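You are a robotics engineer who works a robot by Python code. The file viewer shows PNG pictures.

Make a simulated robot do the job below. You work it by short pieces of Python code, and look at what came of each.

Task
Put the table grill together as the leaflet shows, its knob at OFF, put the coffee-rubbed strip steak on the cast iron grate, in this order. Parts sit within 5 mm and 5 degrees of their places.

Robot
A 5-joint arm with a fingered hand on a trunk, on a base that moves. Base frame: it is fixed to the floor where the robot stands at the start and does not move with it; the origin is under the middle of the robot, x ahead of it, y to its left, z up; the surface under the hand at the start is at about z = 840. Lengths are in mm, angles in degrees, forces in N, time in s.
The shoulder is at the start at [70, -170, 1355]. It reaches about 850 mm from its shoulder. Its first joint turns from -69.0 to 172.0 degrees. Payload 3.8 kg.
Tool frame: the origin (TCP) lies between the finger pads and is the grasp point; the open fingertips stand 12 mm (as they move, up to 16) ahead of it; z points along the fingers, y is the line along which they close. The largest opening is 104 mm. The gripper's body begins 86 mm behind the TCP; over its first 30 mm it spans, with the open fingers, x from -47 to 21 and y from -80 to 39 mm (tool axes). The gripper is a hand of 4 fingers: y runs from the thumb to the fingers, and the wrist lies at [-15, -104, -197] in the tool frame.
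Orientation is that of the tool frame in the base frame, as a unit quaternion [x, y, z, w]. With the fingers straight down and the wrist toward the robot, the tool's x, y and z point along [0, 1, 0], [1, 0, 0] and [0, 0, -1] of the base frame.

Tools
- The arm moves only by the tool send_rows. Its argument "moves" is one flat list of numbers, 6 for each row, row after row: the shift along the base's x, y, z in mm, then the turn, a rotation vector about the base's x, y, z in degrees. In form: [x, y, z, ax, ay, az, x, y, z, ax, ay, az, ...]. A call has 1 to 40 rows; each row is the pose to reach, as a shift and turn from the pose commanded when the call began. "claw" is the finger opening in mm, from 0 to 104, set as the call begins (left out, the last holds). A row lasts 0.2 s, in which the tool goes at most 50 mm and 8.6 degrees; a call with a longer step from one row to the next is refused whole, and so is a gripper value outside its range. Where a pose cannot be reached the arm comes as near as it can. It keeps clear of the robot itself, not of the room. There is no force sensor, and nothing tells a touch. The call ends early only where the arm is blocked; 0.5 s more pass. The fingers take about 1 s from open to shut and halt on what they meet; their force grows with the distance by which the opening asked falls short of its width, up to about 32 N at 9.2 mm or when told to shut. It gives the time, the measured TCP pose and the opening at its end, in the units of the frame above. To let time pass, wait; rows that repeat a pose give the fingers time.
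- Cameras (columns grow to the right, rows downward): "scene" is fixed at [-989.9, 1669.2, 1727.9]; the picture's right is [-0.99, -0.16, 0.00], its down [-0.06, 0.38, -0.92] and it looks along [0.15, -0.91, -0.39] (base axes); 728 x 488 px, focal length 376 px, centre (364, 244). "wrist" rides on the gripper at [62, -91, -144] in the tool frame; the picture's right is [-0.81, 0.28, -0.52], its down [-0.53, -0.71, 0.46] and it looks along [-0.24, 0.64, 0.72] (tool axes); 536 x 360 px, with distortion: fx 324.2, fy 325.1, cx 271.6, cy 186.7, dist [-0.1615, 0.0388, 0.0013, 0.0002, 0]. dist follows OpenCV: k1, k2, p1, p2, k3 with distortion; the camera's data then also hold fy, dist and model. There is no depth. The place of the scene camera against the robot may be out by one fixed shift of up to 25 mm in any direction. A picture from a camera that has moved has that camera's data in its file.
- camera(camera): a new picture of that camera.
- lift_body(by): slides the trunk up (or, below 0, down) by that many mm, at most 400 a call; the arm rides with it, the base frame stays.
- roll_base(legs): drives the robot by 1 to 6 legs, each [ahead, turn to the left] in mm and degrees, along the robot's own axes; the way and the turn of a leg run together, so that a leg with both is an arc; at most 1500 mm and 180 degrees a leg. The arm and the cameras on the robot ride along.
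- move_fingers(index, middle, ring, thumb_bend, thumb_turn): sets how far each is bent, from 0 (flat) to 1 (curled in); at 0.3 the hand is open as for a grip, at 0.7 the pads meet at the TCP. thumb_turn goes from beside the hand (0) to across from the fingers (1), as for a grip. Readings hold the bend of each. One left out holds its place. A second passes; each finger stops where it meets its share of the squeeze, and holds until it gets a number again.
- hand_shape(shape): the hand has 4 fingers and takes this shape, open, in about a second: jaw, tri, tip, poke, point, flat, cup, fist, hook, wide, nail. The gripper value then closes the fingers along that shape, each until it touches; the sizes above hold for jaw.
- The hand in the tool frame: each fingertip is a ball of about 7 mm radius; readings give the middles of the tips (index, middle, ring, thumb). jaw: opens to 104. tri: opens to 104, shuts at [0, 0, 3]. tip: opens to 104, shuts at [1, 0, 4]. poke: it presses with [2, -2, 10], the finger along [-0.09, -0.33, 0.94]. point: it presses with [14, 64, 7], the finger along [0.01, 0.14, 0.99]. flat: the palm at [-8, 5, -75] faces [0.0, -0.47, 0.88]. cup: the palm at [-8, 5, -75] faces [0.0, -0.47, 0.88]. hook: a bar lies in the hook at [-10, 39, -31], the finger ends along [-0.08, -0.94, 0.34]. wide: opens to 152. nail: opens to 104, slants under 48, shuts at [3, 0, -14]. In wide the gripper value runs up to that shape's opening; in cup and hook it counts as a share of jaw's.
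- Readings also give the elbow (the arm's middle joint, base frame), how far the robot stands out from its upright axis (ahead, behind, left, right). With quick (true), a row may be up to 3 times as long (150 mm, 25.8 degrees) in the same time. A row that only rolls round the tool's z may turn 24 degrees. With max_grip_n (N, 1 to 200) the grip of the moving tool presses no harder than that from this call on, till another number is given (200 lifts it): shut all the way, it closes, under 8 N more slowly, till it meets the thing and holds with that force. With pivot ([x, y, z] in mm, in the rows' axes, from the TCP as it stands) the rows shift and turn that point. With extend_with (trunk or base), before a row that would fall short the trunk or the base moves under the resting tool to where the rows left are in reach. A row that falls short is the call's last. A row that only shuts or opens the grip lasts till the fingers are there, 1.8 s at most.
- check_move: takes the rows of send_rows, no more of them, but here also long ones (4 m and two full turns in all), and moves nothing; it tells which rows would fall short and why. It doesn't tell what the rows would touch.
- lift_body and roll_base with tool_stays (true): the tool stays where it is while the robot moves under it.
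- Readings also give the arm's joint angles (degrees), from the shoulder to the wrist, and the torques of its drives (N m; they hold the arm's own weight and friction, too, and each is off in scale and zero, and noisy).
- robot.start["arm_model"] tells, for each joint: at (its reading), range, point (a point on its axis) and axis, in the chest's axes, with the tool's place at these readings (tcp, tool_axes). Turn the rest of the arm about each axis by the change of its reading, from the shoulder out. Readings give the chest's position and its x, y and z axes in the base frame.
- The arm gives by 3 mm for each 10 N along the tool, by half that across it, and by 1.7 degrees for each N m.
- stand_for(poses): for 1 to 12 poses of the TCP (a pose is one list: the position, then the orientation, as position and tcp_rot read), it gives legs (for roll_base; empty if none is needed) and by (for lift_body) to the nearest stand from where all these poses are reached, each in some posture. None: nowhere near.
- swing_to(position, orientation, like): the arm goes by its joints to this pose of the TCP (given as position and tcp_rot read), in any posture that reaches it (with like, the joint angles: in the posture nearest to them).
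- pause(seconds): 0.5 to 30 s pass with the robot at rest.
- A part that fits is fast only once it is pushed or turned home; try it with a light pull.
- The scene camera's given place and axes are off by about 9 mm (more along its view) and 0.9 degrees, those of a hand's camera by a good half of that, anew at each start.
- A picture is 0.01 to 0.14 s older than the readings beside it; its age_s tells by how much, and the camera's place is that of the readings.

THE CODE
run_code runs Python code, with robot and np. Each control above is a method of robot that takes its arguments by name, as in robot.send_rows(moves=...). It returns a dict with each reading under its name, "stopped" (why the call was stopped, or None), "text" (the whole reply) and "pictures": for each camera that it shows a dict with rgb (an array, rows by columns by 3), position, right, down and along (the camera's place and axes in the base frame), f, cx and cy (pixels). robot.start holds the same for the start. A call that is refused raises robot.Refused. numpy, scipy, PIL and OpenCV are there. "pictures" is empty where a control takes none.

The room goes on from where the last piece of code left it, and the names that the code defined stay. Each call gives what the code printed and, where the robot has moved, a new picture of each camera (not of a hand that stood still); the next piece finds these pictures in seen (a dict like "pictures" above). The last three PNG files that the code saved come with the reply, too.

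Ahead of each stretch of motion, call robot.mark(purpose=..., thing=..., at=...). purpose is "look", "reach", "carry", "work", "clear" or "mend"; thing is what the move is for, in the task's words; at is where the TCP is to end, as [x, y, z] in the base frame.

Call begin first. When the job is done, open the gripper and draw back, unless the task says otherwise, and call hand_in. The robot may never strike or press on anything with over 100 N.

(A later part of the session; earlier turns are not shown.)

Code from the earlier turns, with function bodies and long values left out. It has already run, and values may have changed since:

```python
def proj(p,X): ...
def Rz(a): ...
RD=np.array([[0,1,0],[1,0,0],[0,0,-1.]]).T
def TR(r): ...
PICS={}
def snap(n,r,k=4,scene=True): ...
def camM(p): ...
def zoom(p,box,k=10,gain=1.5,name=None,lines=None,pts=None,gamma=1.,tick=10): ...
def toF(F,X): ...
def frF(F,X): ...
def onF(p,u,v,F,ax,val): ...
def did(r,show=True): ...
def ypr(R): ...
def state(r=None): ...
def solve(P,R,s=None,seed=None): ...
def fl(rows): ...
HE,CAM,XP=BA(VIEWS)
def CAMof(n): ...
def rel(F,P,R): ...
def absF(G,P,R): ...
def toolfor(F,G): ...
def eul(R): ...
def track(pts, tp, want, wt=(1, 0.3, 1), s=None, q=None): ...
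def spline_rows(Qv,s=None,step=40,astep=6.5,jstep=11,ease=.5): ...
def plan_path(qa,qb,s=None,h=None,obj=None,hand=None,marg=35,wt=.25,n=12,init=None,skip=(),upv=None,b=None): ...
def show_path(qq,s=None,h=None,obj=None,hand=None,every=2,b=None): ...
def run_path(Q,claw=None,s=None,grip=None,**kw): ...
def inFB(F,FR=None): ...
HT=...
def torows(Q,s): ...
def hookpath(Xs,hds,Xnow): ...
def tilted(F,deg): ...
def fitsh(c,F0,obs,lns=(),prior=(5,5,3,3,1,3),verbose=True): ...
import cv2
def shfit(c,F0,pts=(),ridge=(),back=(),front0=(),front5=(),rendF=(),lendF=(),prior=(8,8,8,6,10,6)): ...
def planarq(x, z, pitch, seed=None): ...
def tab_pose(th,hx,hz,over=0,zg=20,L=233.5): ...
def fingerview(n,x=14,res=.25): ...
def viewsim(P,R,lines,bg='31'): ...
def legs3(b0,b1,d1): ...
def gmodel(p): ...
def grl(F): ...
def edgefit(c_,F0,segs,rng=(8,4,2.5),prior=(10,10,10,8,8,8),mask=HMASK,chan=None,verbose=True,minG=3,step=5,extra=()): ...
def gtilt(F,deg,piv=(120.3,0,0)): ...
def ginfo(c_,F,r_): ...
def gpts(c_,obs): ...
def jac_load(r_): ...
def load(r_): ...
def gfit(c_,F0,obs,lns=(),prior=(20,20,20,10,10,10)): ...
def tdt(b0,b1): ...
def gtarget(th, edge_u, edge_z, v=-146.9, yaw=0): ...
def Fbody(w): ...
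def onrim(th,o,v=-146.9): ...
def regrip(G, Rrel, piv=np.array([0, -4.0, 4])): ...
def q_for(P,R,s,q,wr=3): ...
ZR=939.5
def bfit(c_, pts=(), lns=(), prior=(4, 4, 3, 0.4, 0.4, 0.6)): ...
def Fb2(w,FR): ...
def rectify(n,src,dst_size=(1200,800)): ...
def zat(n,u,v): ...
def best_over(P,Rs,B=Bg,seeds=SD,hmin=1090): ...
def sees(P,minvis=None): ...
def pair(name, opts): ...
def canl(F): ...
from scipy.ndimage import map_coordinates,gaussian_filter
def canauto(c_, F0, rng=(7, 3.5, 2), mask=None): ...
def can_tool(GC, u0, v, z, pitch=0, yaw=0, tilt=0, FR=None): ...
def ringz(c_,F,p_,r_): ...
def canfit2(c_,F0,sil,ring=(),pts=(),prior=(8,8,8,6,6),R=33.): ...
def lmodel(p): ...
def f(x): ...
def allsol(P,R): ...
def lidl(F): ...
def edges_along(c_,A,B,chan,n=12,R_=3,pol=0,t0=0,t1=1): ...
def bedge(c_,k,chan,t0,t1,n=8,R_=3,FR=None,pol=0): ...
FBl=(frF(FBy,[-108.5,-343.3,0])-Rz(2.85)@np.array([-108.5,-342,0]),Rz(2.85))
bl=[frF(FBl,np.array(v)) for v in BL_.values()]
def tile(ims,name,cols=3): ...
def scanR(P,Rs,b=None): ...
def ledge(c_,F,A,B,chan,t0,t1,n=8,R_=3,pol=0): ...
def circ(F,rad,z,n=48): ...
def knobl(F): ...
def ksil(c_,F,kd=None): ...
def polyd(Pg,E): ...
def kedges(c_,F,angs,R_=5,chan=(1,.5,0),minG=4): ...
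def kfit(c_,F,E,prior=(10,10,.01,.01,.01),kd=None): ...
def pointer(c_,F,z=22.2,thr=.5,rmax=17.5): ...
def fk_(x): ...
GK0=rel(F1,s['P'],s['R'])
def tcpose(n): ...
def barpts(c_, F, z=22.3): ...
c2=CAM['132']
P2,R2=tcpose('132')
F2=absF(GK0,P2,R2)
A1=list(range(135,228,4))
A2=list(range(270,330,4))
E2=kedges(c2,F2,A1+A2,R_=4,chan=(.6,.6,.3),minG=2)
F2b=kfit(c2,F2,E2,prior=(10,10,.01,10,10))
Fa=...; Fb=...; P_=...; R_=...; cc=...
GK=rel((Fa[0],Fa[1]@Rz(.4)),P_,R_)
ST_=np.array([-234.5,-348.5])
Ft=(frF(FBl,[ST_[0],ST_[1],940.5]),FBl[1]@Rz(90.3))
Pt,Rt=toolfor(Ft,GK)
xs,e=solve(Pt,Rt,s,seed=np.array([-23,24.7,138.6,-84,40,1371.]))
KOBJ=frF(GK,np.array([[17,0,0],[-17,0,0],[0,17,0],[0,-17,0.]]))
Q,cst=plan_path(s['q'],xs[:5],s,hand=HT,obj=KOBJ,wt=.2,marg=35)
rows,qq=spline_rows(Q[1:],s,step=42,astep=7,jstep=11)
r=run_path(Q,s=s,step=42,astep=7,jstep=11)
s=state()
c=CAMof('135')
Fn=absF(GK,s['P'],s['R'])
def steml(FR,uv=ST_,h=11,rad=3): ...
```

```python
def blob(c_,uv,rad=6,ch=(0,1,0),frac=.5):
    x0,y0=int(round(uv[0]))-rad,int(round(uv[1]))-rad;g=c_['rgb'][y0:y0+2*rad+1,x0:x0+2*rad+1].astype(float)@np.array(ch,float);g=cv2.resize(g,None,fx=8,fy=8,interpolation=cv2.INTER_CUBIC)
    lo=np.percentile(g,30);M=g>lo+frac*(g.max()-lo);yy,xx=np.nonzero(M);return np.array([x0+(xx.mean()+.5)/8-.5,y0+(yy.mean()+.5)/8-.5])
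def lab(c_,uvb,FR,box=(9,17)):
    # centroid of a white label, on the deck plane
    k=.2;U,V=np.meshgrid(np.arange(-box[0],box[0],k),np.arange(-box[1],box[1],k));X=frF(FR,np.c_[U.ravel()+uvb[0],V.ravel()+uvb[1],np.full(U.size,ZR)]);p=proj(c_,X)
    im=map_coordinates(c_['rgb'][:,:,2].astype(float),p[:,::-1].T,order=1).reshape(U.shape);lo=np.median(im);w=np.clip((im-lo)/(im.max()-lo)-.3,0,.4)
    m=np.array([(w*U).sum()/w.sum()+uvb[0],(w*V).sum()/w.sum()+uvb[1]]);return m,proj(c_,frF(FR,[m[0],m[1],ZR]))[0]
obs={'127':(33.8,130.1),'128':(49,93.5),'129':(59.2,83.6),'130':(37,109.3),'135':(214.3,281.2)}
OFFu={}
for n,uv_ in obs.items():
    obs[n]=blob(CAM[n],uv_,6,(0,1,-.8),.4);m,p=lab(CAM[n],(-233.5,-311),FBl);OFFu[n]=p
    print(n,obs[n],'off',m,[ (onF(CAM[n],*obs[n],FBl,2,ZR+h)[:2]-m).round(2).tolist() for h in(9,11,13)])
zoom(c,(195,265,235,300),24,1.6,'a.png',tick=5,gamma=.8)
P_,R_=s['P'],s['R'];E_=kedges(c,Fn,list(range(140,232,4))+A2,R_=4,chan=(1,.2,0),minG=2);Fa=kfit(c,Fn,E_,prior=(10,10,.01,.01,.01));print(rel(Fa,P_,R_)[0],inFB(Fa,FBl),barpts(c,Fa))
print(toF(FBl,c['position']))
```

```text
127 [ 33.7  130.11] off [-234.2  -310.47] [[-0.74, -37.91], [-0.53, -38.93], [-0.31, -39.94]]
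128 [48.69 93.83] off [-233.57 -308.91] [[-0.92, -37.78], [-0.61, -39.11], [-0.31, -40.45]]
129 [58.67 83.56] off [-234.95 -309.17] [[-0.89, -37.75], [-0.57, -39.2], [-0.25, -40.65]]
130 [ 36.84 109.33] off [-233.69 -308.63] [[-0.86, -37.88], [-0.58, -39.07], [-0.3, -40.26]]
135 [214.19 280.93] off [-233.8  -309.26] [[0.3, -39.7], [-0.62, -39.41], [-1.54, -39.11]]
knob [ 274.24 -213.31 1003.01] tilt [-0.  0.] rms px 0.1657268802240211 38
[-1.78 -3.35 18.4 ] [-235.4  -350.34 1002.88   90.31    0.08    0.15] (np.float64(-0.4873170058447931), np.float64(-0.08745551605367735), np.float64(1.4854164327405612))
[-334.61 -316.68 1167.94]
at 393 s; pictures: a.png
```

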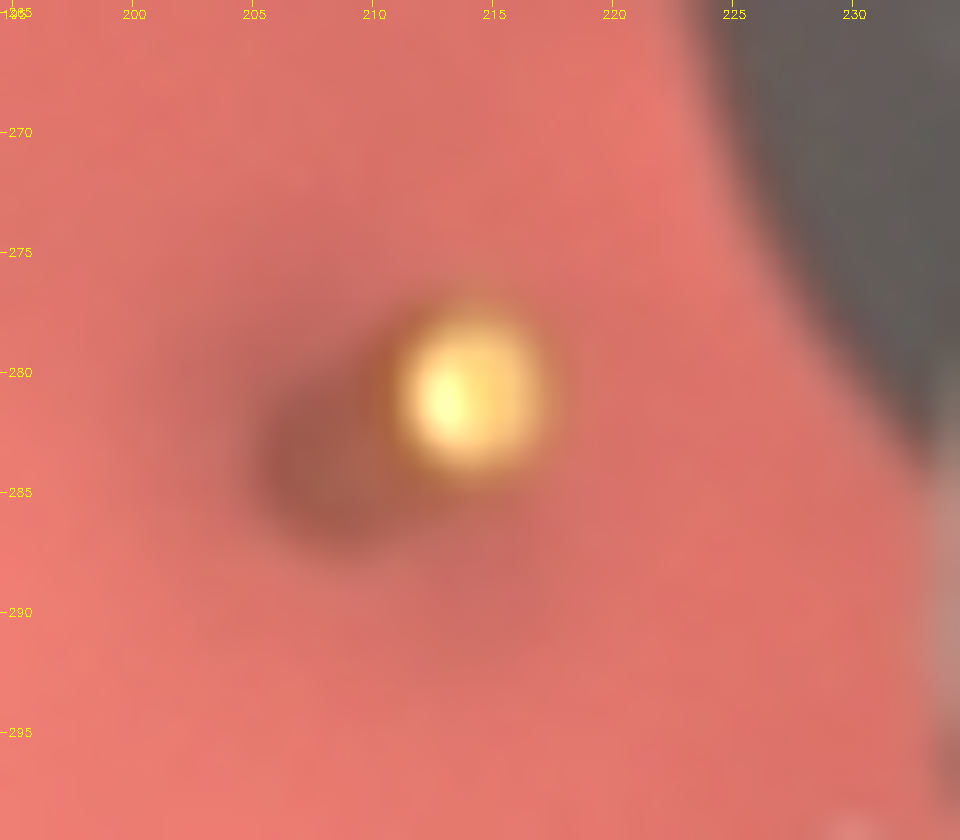

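```python
ims=[]
for n in('134','135'):
    cc=CAM[n];P_,R_=tcpose(n);F_=absF(GK,P_,R_);print(n,rel((cc['position'],camM(cc)),P_,R_)[0],barpts(cc,F_))
    for ch in((1,0,0),(0,1,0),(.33,.33,.33)):
        E_=kedges(cc,F_,list(range(140,232,4))+A2,R_=4,chan=ch,minG=1);Fq=kfit(cc,F_,E_,prior=(10,10,.01,.01,.01));print('   ',ch,rel(Fq,P_,R_)[0],barpts(cc,Fq))
    ims.append(zoom(cc,(215,210,295,295),9,1.7,None,gamma=.7,lines=[circ(F_,16.8,0),circ(F_,15.9,20.5),frF(F_,[[0,0,22.3],[15,0,22.3]])]))
tile(ims,'a.png',2)
```

```text
134 [  59.15  -89.67 -147.1 ] (np.float64(0.3357662104643303), np.float64(-0.06333673310600291), np.float64(1.1167479656050878))
knob [ 552.15 -523.01 1073.81] tilt [-0. -0.] rms px 0.17491184353167624 38
    (1, 0, 0) [-0.52 -2.34 18.4 ] (np.float64(0.3384250468752607), np.float64(-0.06901781927866425), np.float64(1.124667738906509))
knob [ 552.14 -523.01 1073.81] tilt [-0. -0.] rms px 0.1740262546340567 38
    (0, 1, 0) [-0.51 -2.34 18.4 ] (np.float64(0.3386790843540914), np.float64(-0.07146573214749374), np.float64(1.1158505250666955))
knob [ 552.14 -523.01 1073.81] tilt [-0. -0.] rms px 0.17279403354460035 38
    (0.33, 0.33, 0.33) [-0.5  -2.34 18.4 ] (np.float64(0.3384810170478182), np.float64(-0.07139995254999243), np.float64(1.1143242187934765))
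135 [  57.99  -90.05 -146.33] (np.float64(0.014100692594755805), np.float64(0.5403358020004825), np.float64(0.013684032404774275))
knob [ 274.24 -213.31 1003.01] tilt [-0.  0.] rms px 0.161571627466762 38
    (1, 0, 0) [-1.78 -3.35 18.4 ] (np.float64(-0.4871355763883209), np.float64(-0.08689151458042298), np.float64(1.4879085828372238))
knob [ 274.23 -213.29 1003.01] tilt [-0.  0.] rms px 0.2200573402199964 38
    (0, 1, 0) [-1.76 -3.35 18.4 ] (np.float64(-0.48827877115428253), np.float64(-0.09214022319445195), np.float64(1.4651575308066005))
knob [ 274.23 -213.3  1003.01] tilt [-0.  0.] rms px 0.1861310425790609 38
    (0.33, 0.33, 0.33) [-1.76 -3.35 18.4 ] (np.float64(-0.4886103620513689), np.float64(-0.09619675839061301), np.float64(1.473365000992002))
at 393 s; pictures: a.png
```

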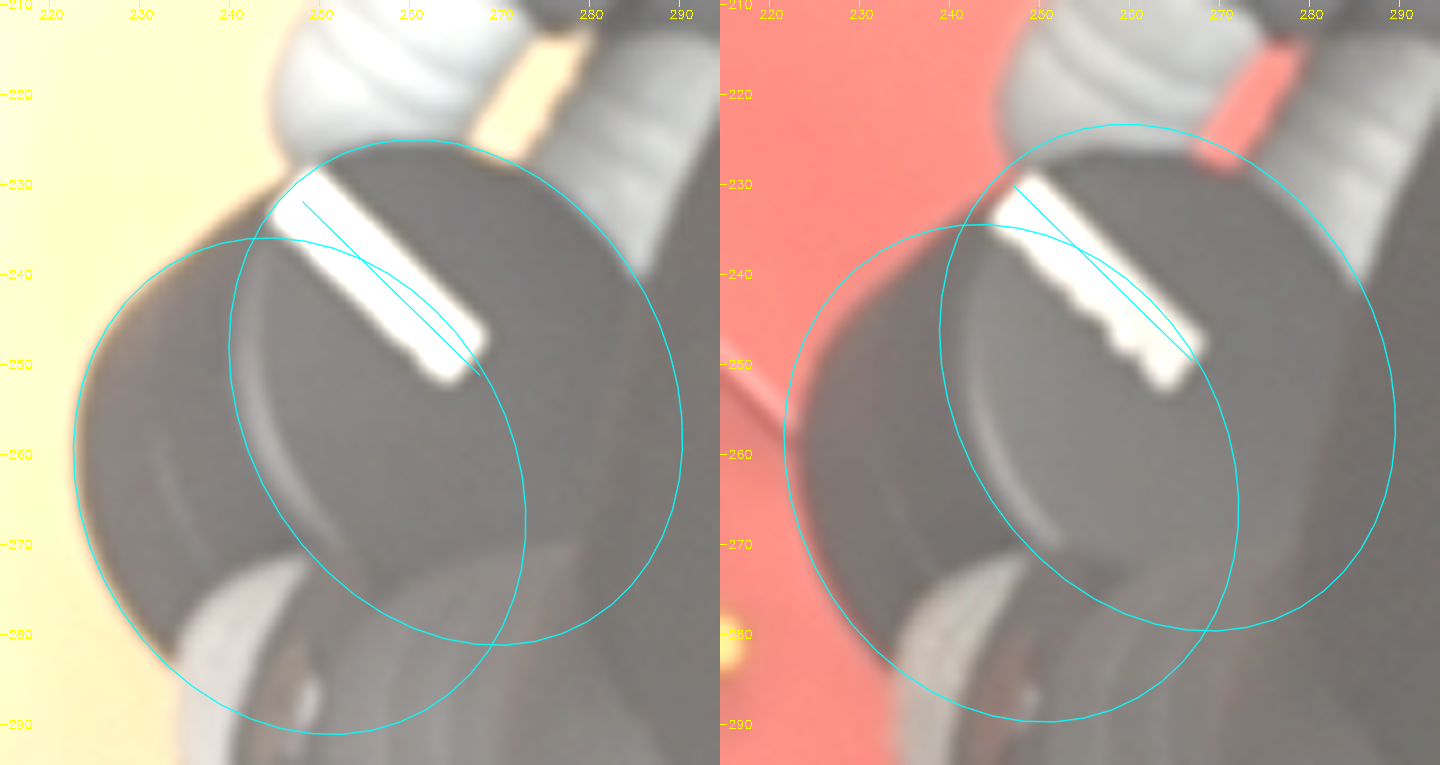

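```python
ct=np.mean([rel((CAM[n]['position'],camM(CAM[n])),*tcpose(n))[0] for n in map(str,range(115,136))],0);print('cam in tool',ct)
def camz(n): P_,R_=tcpose(n);return (CAM[n]['position'][2],(P_+R_@ct)[2])
print([camz(n) for n in('131','132','133','135')])
Dk=np.mean(camz('132')+camz('133'))-841;print(Dk)
def knob_in(n,Dk=Dk,ch=(.6,.3,.1),az=None):
    cc=CAM[n];P_,R_=tcpose(n);Pc=cc['position']-R_@ct;F_=absF(GK,Pc,R_);F_=(np.r_[F_[0][:2],cc['position'][2]-Dk],F_[1])
    E_=kedges(cc,F_,list(range(140,232,4))+A2,R_=4,chan=ch,minG=1);Fq=kfit(cc,F_,E_,prior=(10,10,.01,.01,.01));b=barpts(cc,Fq);return Fq,b
Fq,b=knob_in('135');print(inFB(Fq,FBl),b)
for k_,t0,t1 in (('Fo',.74,.97),('Fo',.45,.7),('Fi',.55,.95),('Di',.03,.14),('Bo',.3,.7),('Bi',.3,.95)): bedge(c,k_,(1,0,0) if k_[1]=='i' else (0,1,0),t0,t1,6,R_=3,FR=FBl)
mO,_=lab(c,(-233.5,-311),FBl);mH,_=lab(c,(-225,-378),FBl,box=(6,14));print(mO,mH,onF(c,*obs['135'],FBl,2,ZR+11))
```

```text
cam in tool [  58.91  -90.02 -146.98]
[(np.float64(1049.0479944667115), np.float64(1048.5681015739765)), (np.float64(1006.2025246657167), np.float64(1006.6815392942269)), (np.float64(1005.9544188364578), np.float64(1005.7813442442896)), (np.float64(1168.0816999413246), np.float64(1168.733354568255))]
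165.1549567601728
knob [ 274.29 -213.3  1002.93] tilt [-0.  0.] rms px 0.17629926410001578 38
[-235.34 -350.34 1002.79   90.31    0.08    0.15] (np.float64(-0.48763110229539686), np.float64(-0.09431605812131752), np.float64(1.4652579613930043))
Fo [[-259.1, -294.5], [-259.2, -312.8], [-259.1, -331.2], [-259.0, -349.5], [-259.1, -367.8], [-259.1, -386.2]]
Fo [[-259.3, -178.9], [-259.2, -198.8], [-259.1, -218.7], [-259.1, -238.7], [-259.1, -258.6], [-259.1, -278.5]]
Fi [[-252.2, -157.4], [-252.1, -180.2], [-252.1, -203.1], [-252.1, -226.0], [-252.1, -248.8], [-252.1, -271.7]]
Di [[-244.6, -284.8], [-239.2, -284.9], [-233.9, -284.8], [-228.5, -284.7], [-223.1, -284.7], [-217.7, -284.7]]
Bo [[-0.8, -119.7], [-4.3, -152.6], [-1.3, -215.2], [-1.0, -246.9], [-0.4, -278.6]]
Bi [[-6.7, -170.8], [-6.6, -222.6], [-6.9, -274.5], [-11.7, -377.6]]
[-233.8  -309.26] [-223.28 -370.07] [-234.43 -348.66  950.5 ]
at 393 s; pictures: none, as the robot has not moved
```

```python
r=did(robot.lift_body(by=-46));s=state()
snap('136',r,scene=False);c=CAMof('136')
Fq,b=knob_in('136');mO,_=lab(c,(-233.5,-309.5),FBl);kq=inFB(Fq,FBl);print(kq,b,'OFF',mO,'stem',mO+[-.63,-39.4],'err',kq[:2]-(mO+[-.63,-39.4]),camz('136'));load(r)
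for k_,t0,t1 in (('Fo',.74,.97),('Fi',.55,.95),('Di',.03,.14),('Bi',.3,.75)): bedge(c,k_,(1,0,0) if k_[1]=='i' else (0,1,0),t0,t1,6,R_=4,FR=FBl)
zoom(c,(120,170,320,350),6,1.4,'a.png',tick=10,gamma=.85,lines=steml(FBl,mO+[-.63,-39.4])+[circ(Fq,16.8,0),circ(Fq,3,0)])
```

```text
None t 394.0 P [278.3, -209.2, 975.4] w 22.5 q [-22.2, 24.2, 137.7, -83.5, 39.2] base [-153.3, -250.8, 42.5] h 1390.4 ypr [19.0, -0.3, -0.0]
knob [ 275.81 -211.76  957.33] tilt [-0.  0.] rms px 0.24165541933760024 38
[-233.75 -348.87  957.2    90.31    0.08    0.15] (np.float64(-0.5045234565471114), np.float64(-0.12788025668430222), np.float64(1.473025342015775)) OFF [-232.72 -308.94] stem [-233.35 -348.34] err [-0.41 -0.54] (np.float64(1122.486640721177), np.float64(1122.733354568255))
extra torque [-0.7  -0.46 -0.21  0.13] levers [0.27 0.08 0.34 0.09]
Fo [[-258.2, -294.4], [-258.1, -312.8], [-258.2, -331.2], [-258.3, -349.6], [-258.2, -368.0], [-258.0, -386.4]]
Fi [[-251.3, -157.0], [-251.2, -179.9], [-251.0, -202.8], [-251.0, -225.7], [-251.0, -248.6], [-251.0, -271.6]]
Di [[-244.5, -284.4], [-239.2, -284.4], [-233.8, -284.3], [-228.4, -284.4], [-223.0, -284.3], [-217.6, -284.2]]
Bi [[-12.1, -156.7], [-4.9, -190.2], [-4.8, -226.3], [-5.0, -262.3]]
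at 394 s; pictures: scene, wrist, a.png
```

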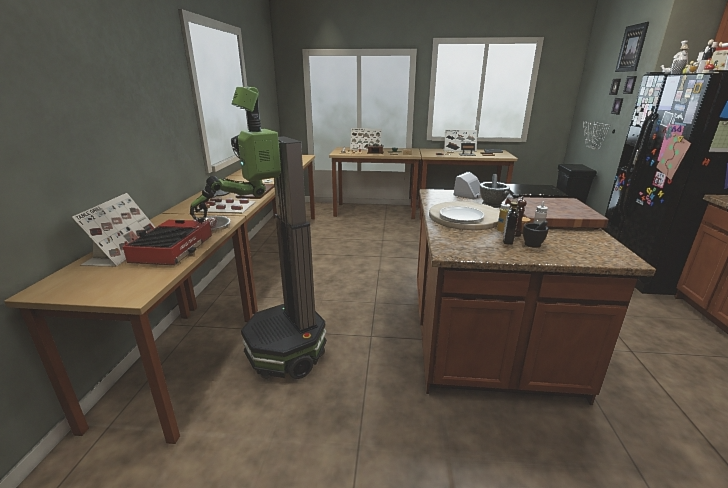

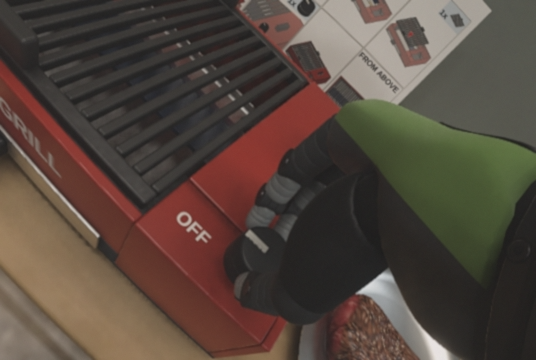

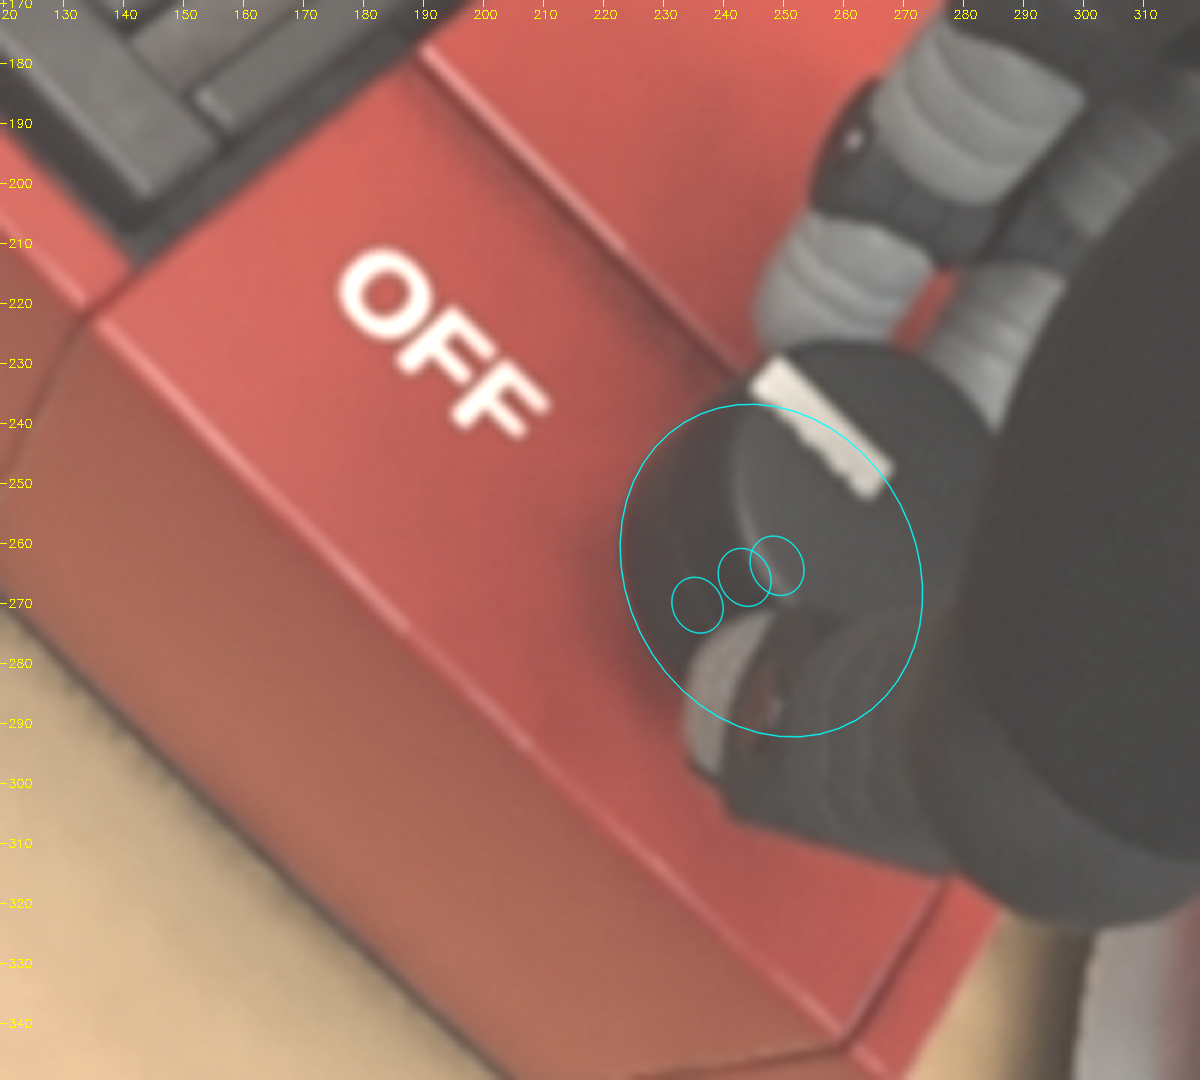

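```python
def vmove(d,n,s=None,wt=(.01,3,3),dypr=(0,0,0)):
    s=s or state();t=np.arange(1,n+1)/n;d=np.array(d,float)
    pts=[s['P']+d*np.array([min(1,2.5*a),min(1,2.5*a),a]) for a in t]
    Qs=track(pts,np.zeros(3),eul(s['R'])+np.array(dypr),wt=wt,s=s);rows=torows(Qs,s);print(rows[-1],Qs[-1]);return rows
robot.mark(purpose='work',thing='knob',at=[278,-209,958])
rows=vmove(FBl[1]@[.4,.5,-11.5],5,s)
r=did(robot.send_rows(moves=fl(rows)));s=state()
snap('137',r,scene=False);c=CAMof('137')
def kcheck(n):
    c=CAM[n];Fq,b=knob_in(n);mO,_=lab(c,(-233.5,-309.5),FBl);kq=inFB(Fq,FBl);print(kq,np.round(b,2),'OFF',mO,'err',kq[:2]-(mO+[-.63,-39.4]),np.round(camz(n),1));print(PICS[n]['r']['fingertips']);load(PICS[n]['r']);return Fq,mO
Fq,mO=kcheck('137')
ims=[zoom(CAM[n],(205,200,305,305),7,1.7,None,gamma=.7) for n in('136','137')];tile(ims,'a.png',2)
```

```text
[  0.37   0.52 -11.5   -0.    -0.     1.13] [-22.97  23.73 135.73 -80.41  38.09]
None t 395.8 P [277.4, -209.2, 963.1] w 22.5 q [-23.2, 23.8, 135.7, -80.2, 38.4] base [-153.3, -250.8, 42.5] h 1390.5 ypr [20.0, -0.2, 0.1]
knob [ 274.32 -211.82  945.04] tilt [-0.  0.] rms px 0.7915928292347011 38
[-235.24 -348.86  944.9    91.3     0.09   -0.02] [-1.9  -0.51  0.98] OFF [-233.55 -309.23] err [-1.06 -0.23] [1110.2 1110.6]
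[[8.4, 17.1, 3.8], [-10.4, 17.7, 4.4], [-24.6, -4.4, -65.8], [-0.3, -21.6, 3.5]]
extra torque [-0.97  0.83 -0.18 -0.22] levers [0.27 0.08 0.34 0.09]
at 396 s; pictures: scene, wrist, a.png
```

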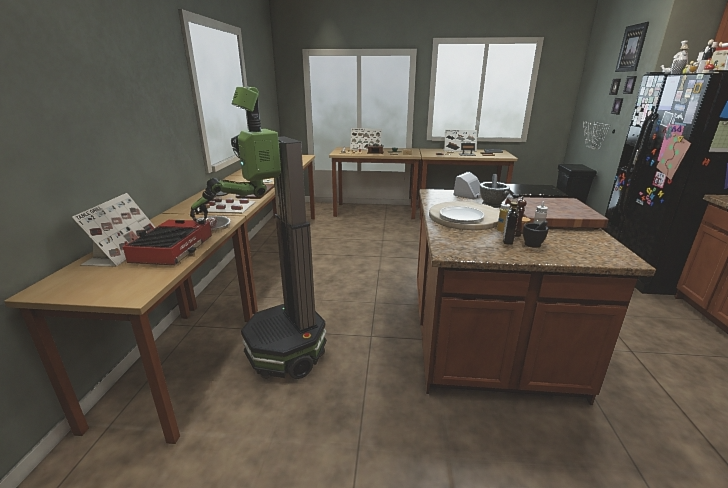

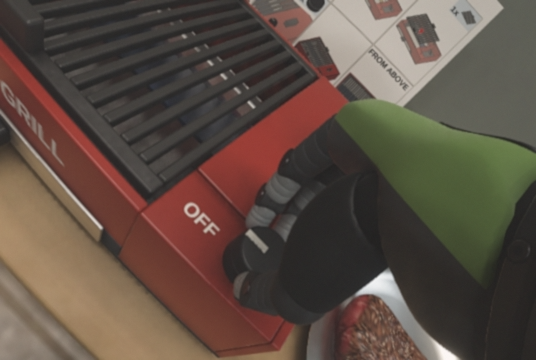

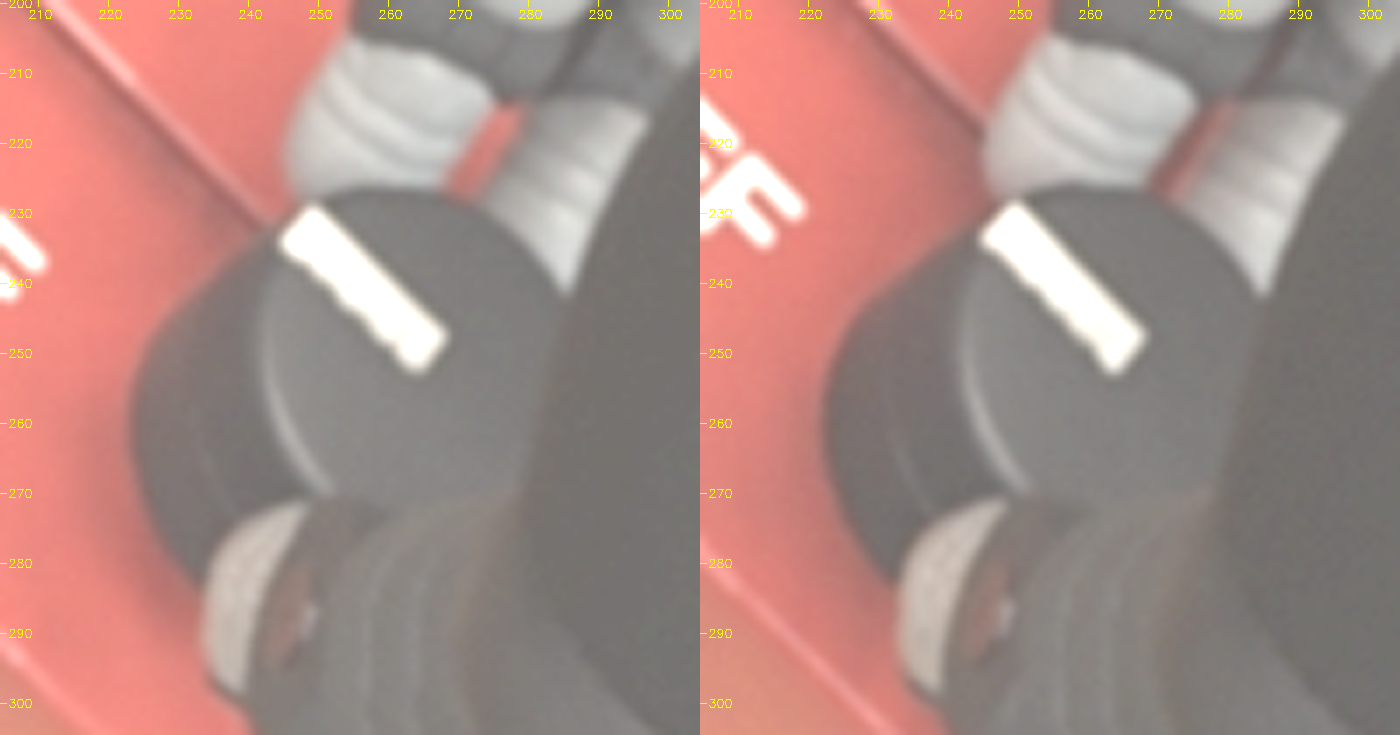

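```python
rows=vmove(FBl[1]@[.3,0,-8.5],4,s)
r=did(robot.send_rows(moves=fl(rows)));s=state()
snap('138',r,scene=False);c=CAMof('138')
Fq,mO=kcheck('138')
ims=[zoom(CAM[n],(205,200,305,305),7,1.7,None,gamma=.7) for n in('137','138')];tile(ims,'a.png',2)
```

```text
[ 0.3   0.01 -8.5  -0.    0.    0.73] [-23.71  23.49 134.22 -77.99  37.67]
None t 396.8 P [276.9, -209.5, 960.0] w 22.9 q [-23.6, 23.7, 134.9, -78.5, 38.1] base [-153.3, -250.8, 42.5] h 1391.8 ypr [20.5, 0.1, 0.2]
knob [ 275.   -211.38  942.12] tilt [-0.  0.] rms px 0.2165414213634297 37
[-234.54 -348.46  941.98   91.8    -0.21   -0.21] [-2.07 -0.38  0.84] OFF [-232.98 -308.83] err [-0.93 -0.23] [1107.3 1107. ]
[[8.4, 17.1, 3.8], [-9.4, 17.9, 3.8], [-24.6, -4.4, -65.8], [1.2, -22.0, 3.8]]
extra torque [-2.64 -0.78 -3.72 -1.03] levers [0.27 0.08 0.35 0.09]
at 397 s; pictures: scene, wrist, a.png
```

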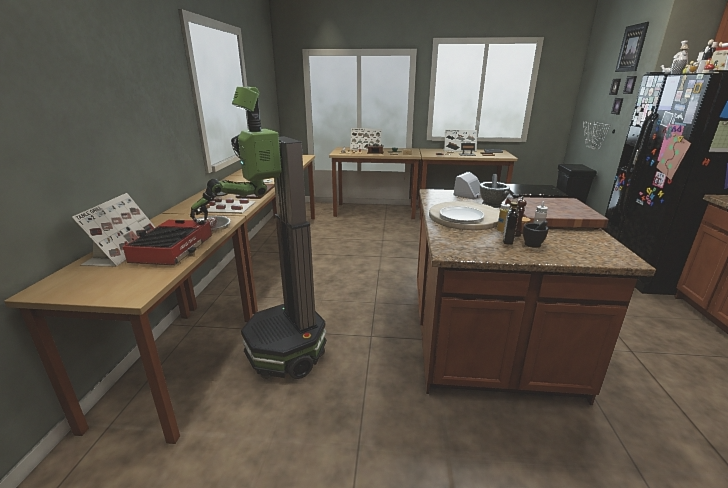

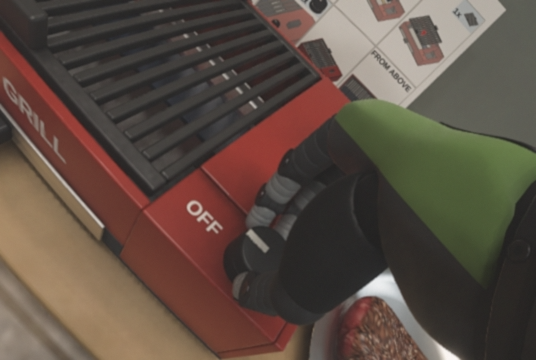

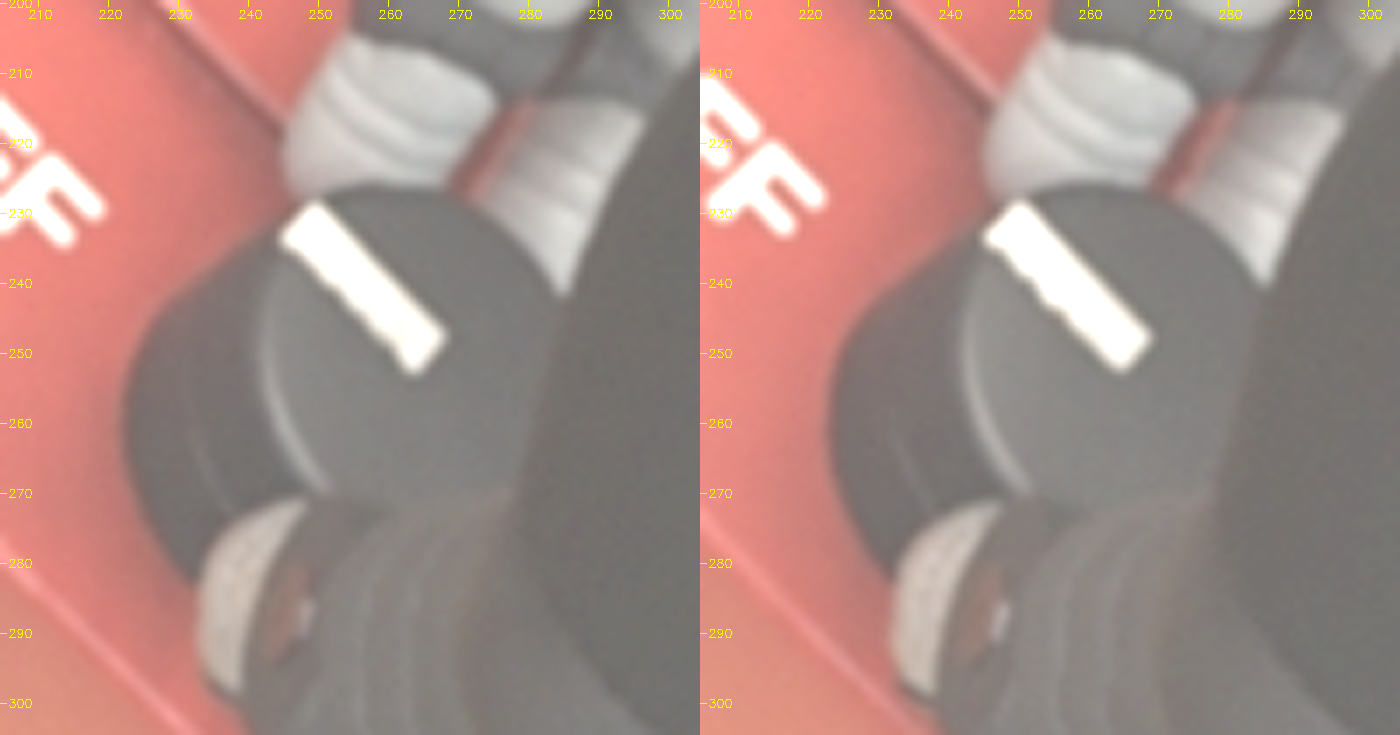

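```python
rows=vmove([0,0,-5],3,s)
r=did(robot.send_rows(moves=fl(rows)));s=state()
snap('139',r,scene=False);c=CAMof('139')
Fq,mO=kcheck('139')
ims=[zoom(CAM[n],(185,190,305,305),6,1.7,None,gamma=.7) for n in('138','139')];tile(ims,'a.png',2)
```

```text
[ 0.   -0.   -5.    0.   -0.    0.45] [-23.91  23.5  134.05 -77.19  37.64]
None t 397.7 P [276.7, -209.1, 957.8] w 23.9 q [-23.4, 23.4, 134.6, -78.2, 37.1] base [-153.3, -250.8, 42.5] h 1391.0 ypr [21.1, 0.3, -0.1]
knob [ 275.65 -211.43  939.13] tilt [-0.  0.] rms px 0.3560105410988812 38
[-233.9  -348.53  938.99   92.44   -0.48    0.01] [-2.58 -0.49  0.55] OFF [-234.31 -308.9 ] err [ 1.04 -0.24] [1104.3 1104.2]
[[7.6, 15.4, 4.2], [-10.1, 18.3, 2.5], [-24.6, -4.4, -65.8], [0.4, -22.7, 3.6]]
extra torque [-4.89 -2.68 -6.29 -1.51] levers [0.28 0.08 0.35 0.09]
at 398 s; pictures: scene, wrist, a.png
```

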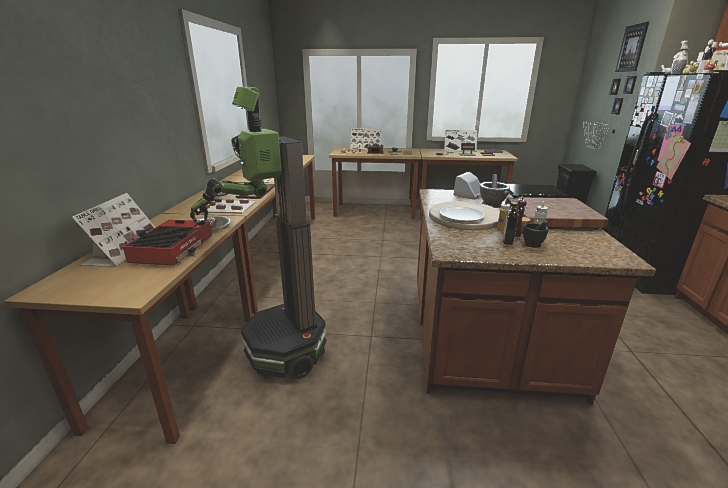

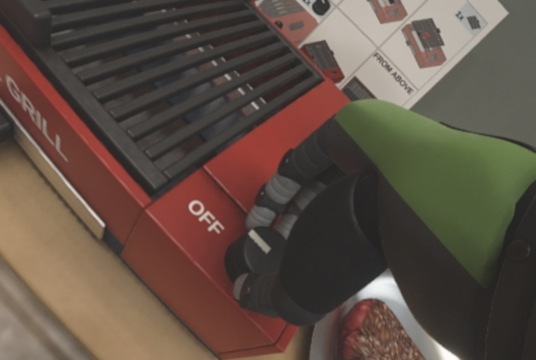

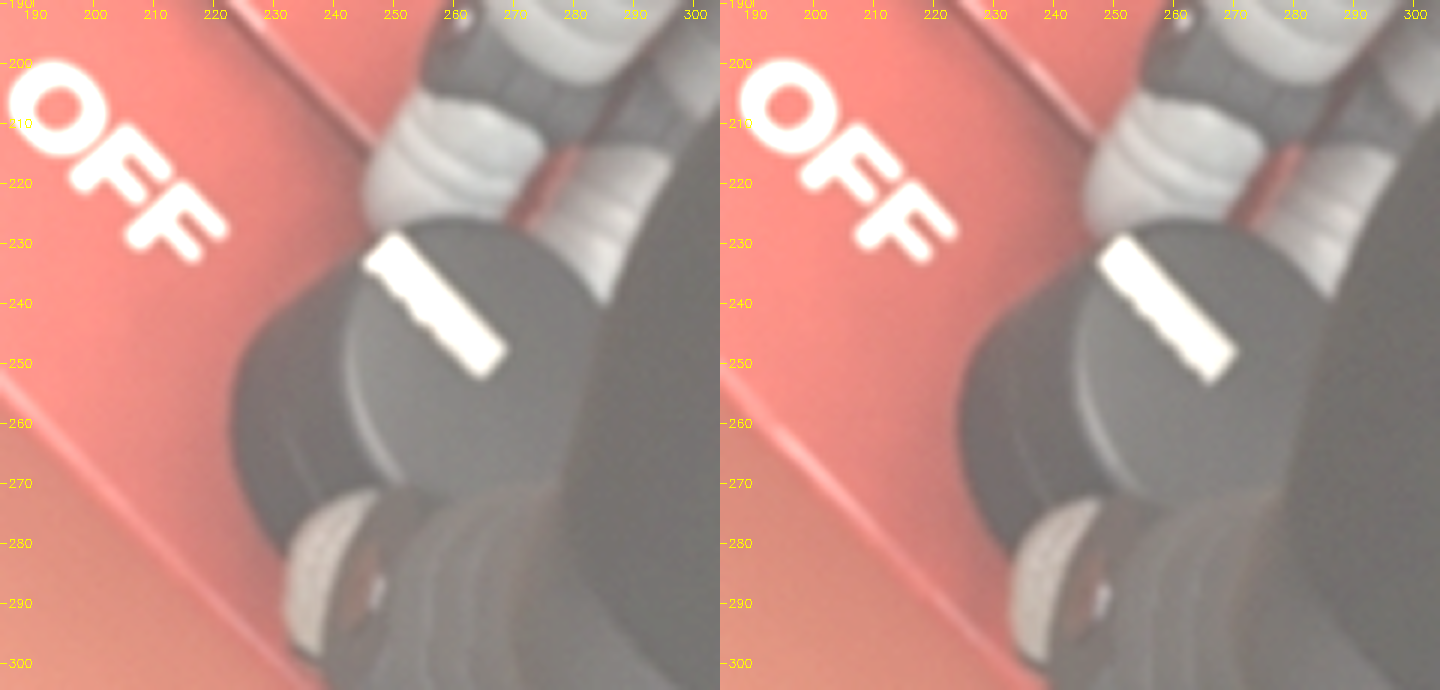

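```python
rows=vmove([0,0,13],5,s)
r=did(robot.send_rows(moves=fl(rows)));s=state()
snap('140',r,scene=False);c=CAMof('140')
Fq,mO=kcheck('140')
ims=[zoom(CAM[n],(185,190,305,305),6,1.7,None,gamma=.7) for n in('139','140')];tile(ims,'a.png',2)
```

```text
[-0.    0.   13.   -0.   -0.   -1.19] [-22.47  23.87 136.78 -81.67  38.23]
None t 398.9 P [277.0, -208.5, 961.7] w 23.0 q [-23.4, 23.9, 135.4, -79.6, 38.6] base [-153.3, -250.8, 42.5] h 1390.6 ypr [20.0, -0.2, 0.1]
knob [ 273.27 -210.56  944.09] tilt [0. 0.] rms px 0.15560449219363565 37
[-236.22 -347.55  943.95   91.3     0.09   -0.02] [-0.05 -0.03  1.04] OFF [-233.47 -308.22] err [-2.12  0.07] [1109.2 1109.2]
[[9.9, 17.2, 4.3], [-9.1, 19.0, 3.5], [-24.6, -4.4, -65.8], [0.6, -22.2, 2.8]]
extra torque [-0.04  2.14  0.89 -0.25] levers [0.27 0.08 0.35 0.09]
at 399 s; pictures: scene, wrist, a.png
```

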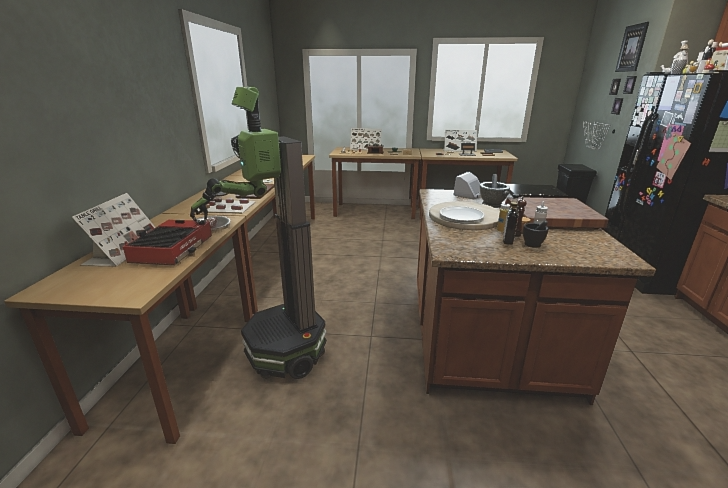

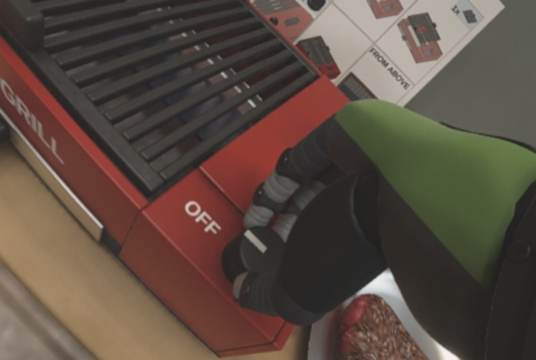

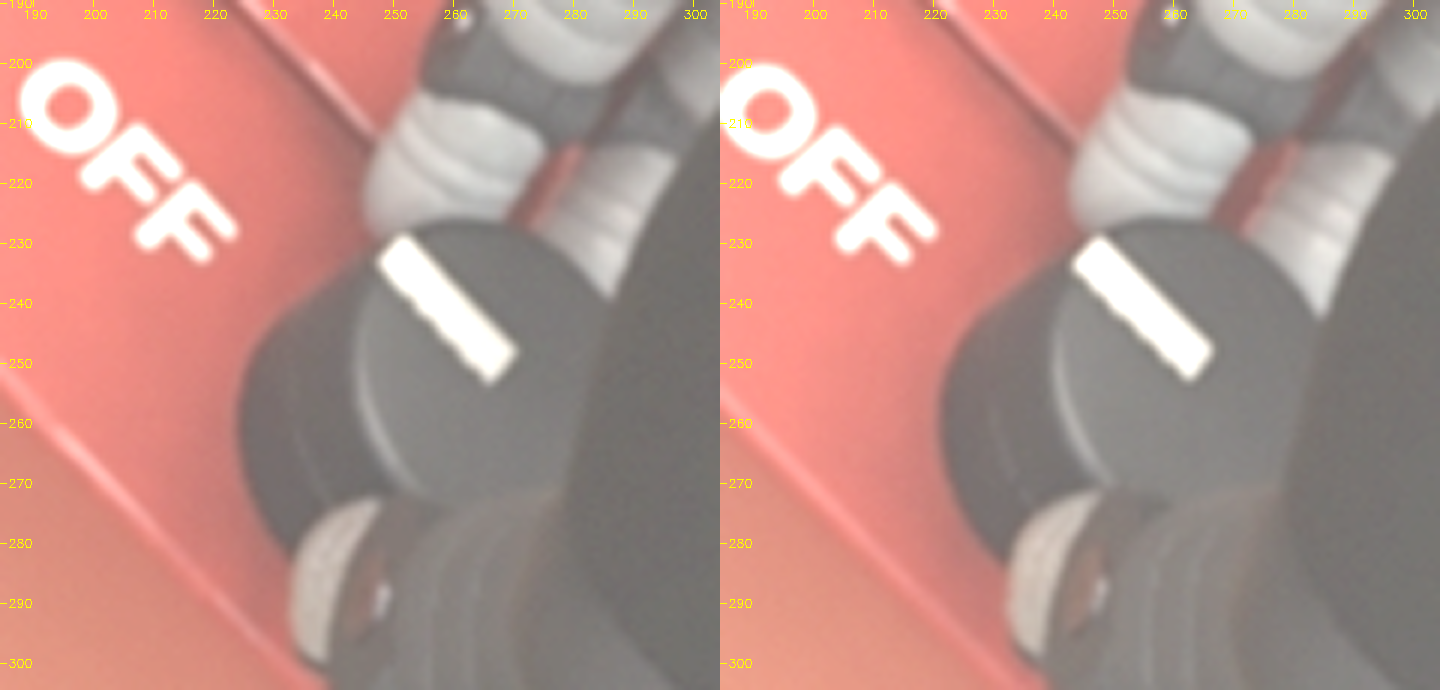

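```python
rows=vmove([0,0,3],2,s)
r=did(robot.send_rows(moves=fl(rows)));s=state()
snap('141',r,scene=False);c=CAMof('141')
Fq,mO=kcheck('141')
for n in('137','138','139','140','141'):
    cc=CAM[n];m_,p_=lab(cc,(-233.5,-309),FBl);b_=blob(cc,(257,240),15,(0,0,1),.62);print(n,p_,b_,b_-p_,onF(cc,*b_,FBl,2,964)[:2]-m_)
ims=[zoom(CAM[n],(180,190,305,305),6,1.7,None,gamma=.7) for n in('140','141')];tile(ims,'a.png',2)
```

```text
[-0.    0.    3.    0.    0.   -0.28] [-23.19  24.01 135.9  -80.4   38.87]
None t 399.8 P [277.9, -210.1, 966.1] w 22.0 q [-23.0, 24.0, 136.2, -81.2, 38.9] base [-153.3, -250.8, 42.5] h 1390.9 ypr [19.4, -0.3, -0.1]
knob [ 273.78 -210.38  948.76] tilt [0. 0.] rms px 0.8447556406703849 38
[-235.71 -347.39  948.63   90.72    0.15    0.24] [-1.85 -0.57  0.64] OFF [-233.65 -307.67] err [-1.43 -0.32] [1113.9 1113.5]
[[9.9, 17.2, 4.3], [-9.1, 19.0, 3.5], [-24.6, -4.4, -65.8], [0.6, -22.2, 2.8]]
extra torque [ 0.05  0.04  0.16 -0.17] levers [0.27 0.08 0.34 0.09]
137 [199.32 216.95] [256.24 239.98] [56.92 23.03] [  0.89 -31.49]
138 [202.01 214.92] [256.77 239.94] [54.76 25.02] [ -1.31 -31.14]
139 [203.66 214.69] [258.59 240.54] [54.93 25.85] [ -1.59 -30.94]
140 [200.39 215.49] [254.75 240.48] [54.37 25.  ] [ -1.35 -31.07]
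141 [195.85 218.71] [255.68 240.4 ] [59.83 21.69] [  3.19 -32.75]
at 400 s; pictures: scene, wrist, a.png
```

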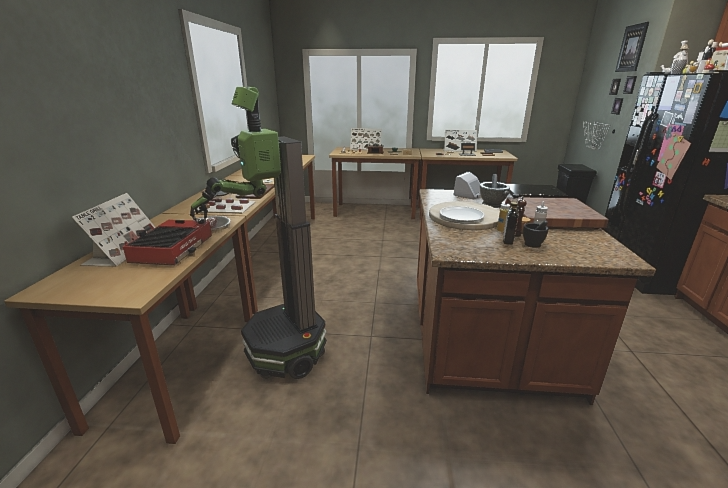

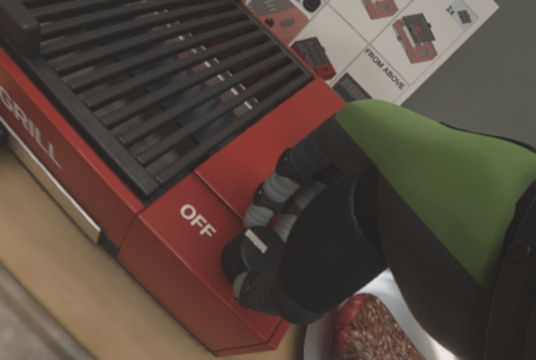

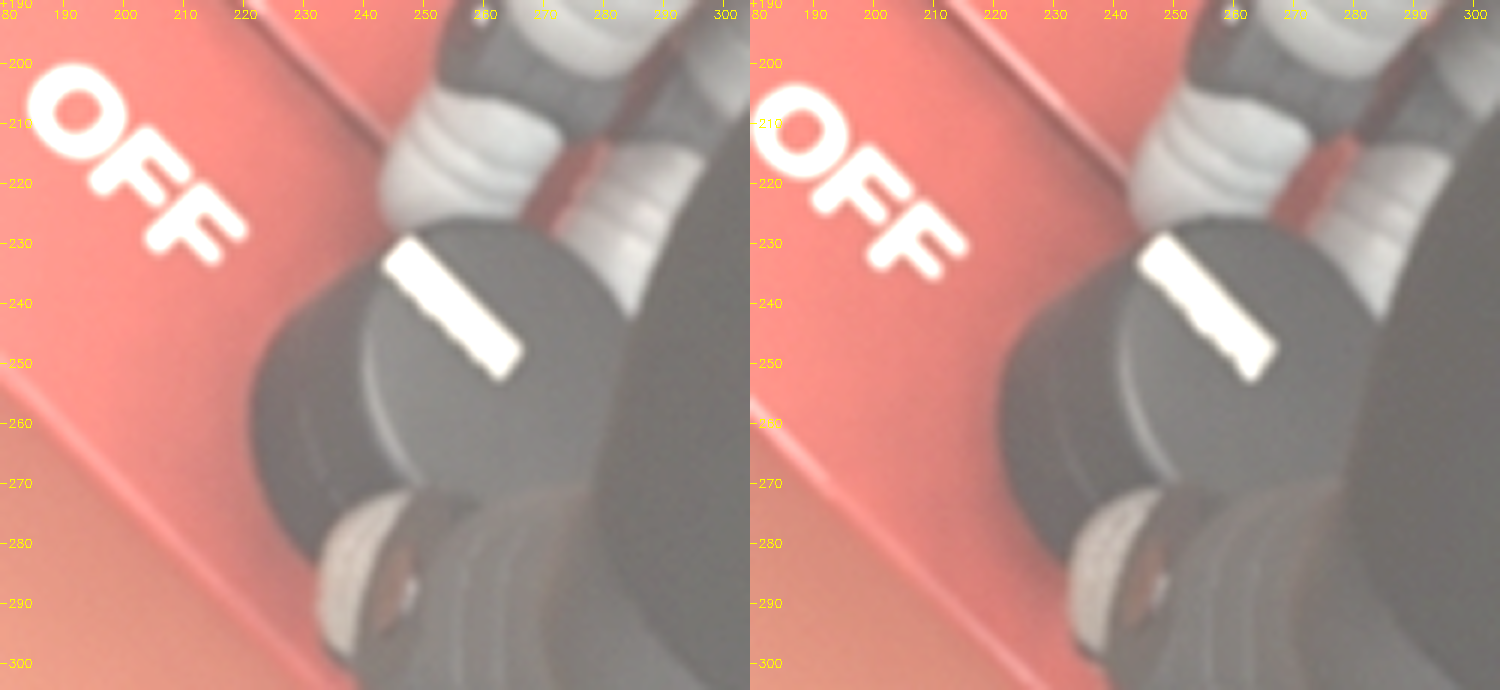

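```python
robot.mark(purpose='mend',thing='knob',at=[278,-209,959])
s=state()
zs=[-3,-6,-9,-12,-14,-14,-14,-11,-8]
Qs=track([s['P']+[0,0,z] for z in zs],np.zeros(3),eul(s['R']),wt=(.01,3,3),s=s);rows=torows(Qs,s)
r=did(robot.send_rows(moves=fl(rows)));s=state()
snap('142',r,scene=False);c=CAMof('142')
Fq,mO=kcheck('142')
def kseat(n):
    cc=CAM[n];m_,p_=lab(cc,(-233.5,-309),FBl);b_=blob(cc,proj(cc,frF(FBl,[m_[0]-.6,m_[1]-31.3,963]))[0],15,(0,0,1),.62);print(n,p_,b_,onF(cc,*b_,FBl,2,964)[:2]-m_)
kseat('138');kseat('142')
ims=[zoom(CAM[n],(180,190,305,305),6,1.7,None,gamma=.7) for n in('138','142')];tile(ims,'a.png',2)
```

```text
None t 401.8 P [277.2, -209.2, 959.4] w 22.6 q [-23.6, 23.8, 135.1, -78.9, 38.0] base [-153.3, -250.8, 42.5] h 1391.3 ypr [20.6, -0.0, 0.0]
knob [ 275.12 -210.35  941.1 ] tilt [-0.  0.] rms px 0.16831504841120462 38
[-234.37 -347.44  940.97   91.96   -0.16    0.04] [-0.18 -0.03  0.84] OFF [-233.45 -307.78] err [-0.29 -0.26] [1106.3 1106.4]
[[9.9, 17.2, 4.3], [-9.1, 19.0, 3.5], [-24.6, -4.4, -65.8], [0.6, -22.2, 2.8]]
extra torque [-0.91  0.53 -1.97 -0.58] levers [0.27 0.08 0.35 0.09]
138 [202.01 214.92] [256.77 239.94] [ -1.31 -31.14]
142 [201.59 214.37] [256.02 240.22] [ -1.77 -31.04]
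at 402 s; pictures: scene, wrist, a.png
```

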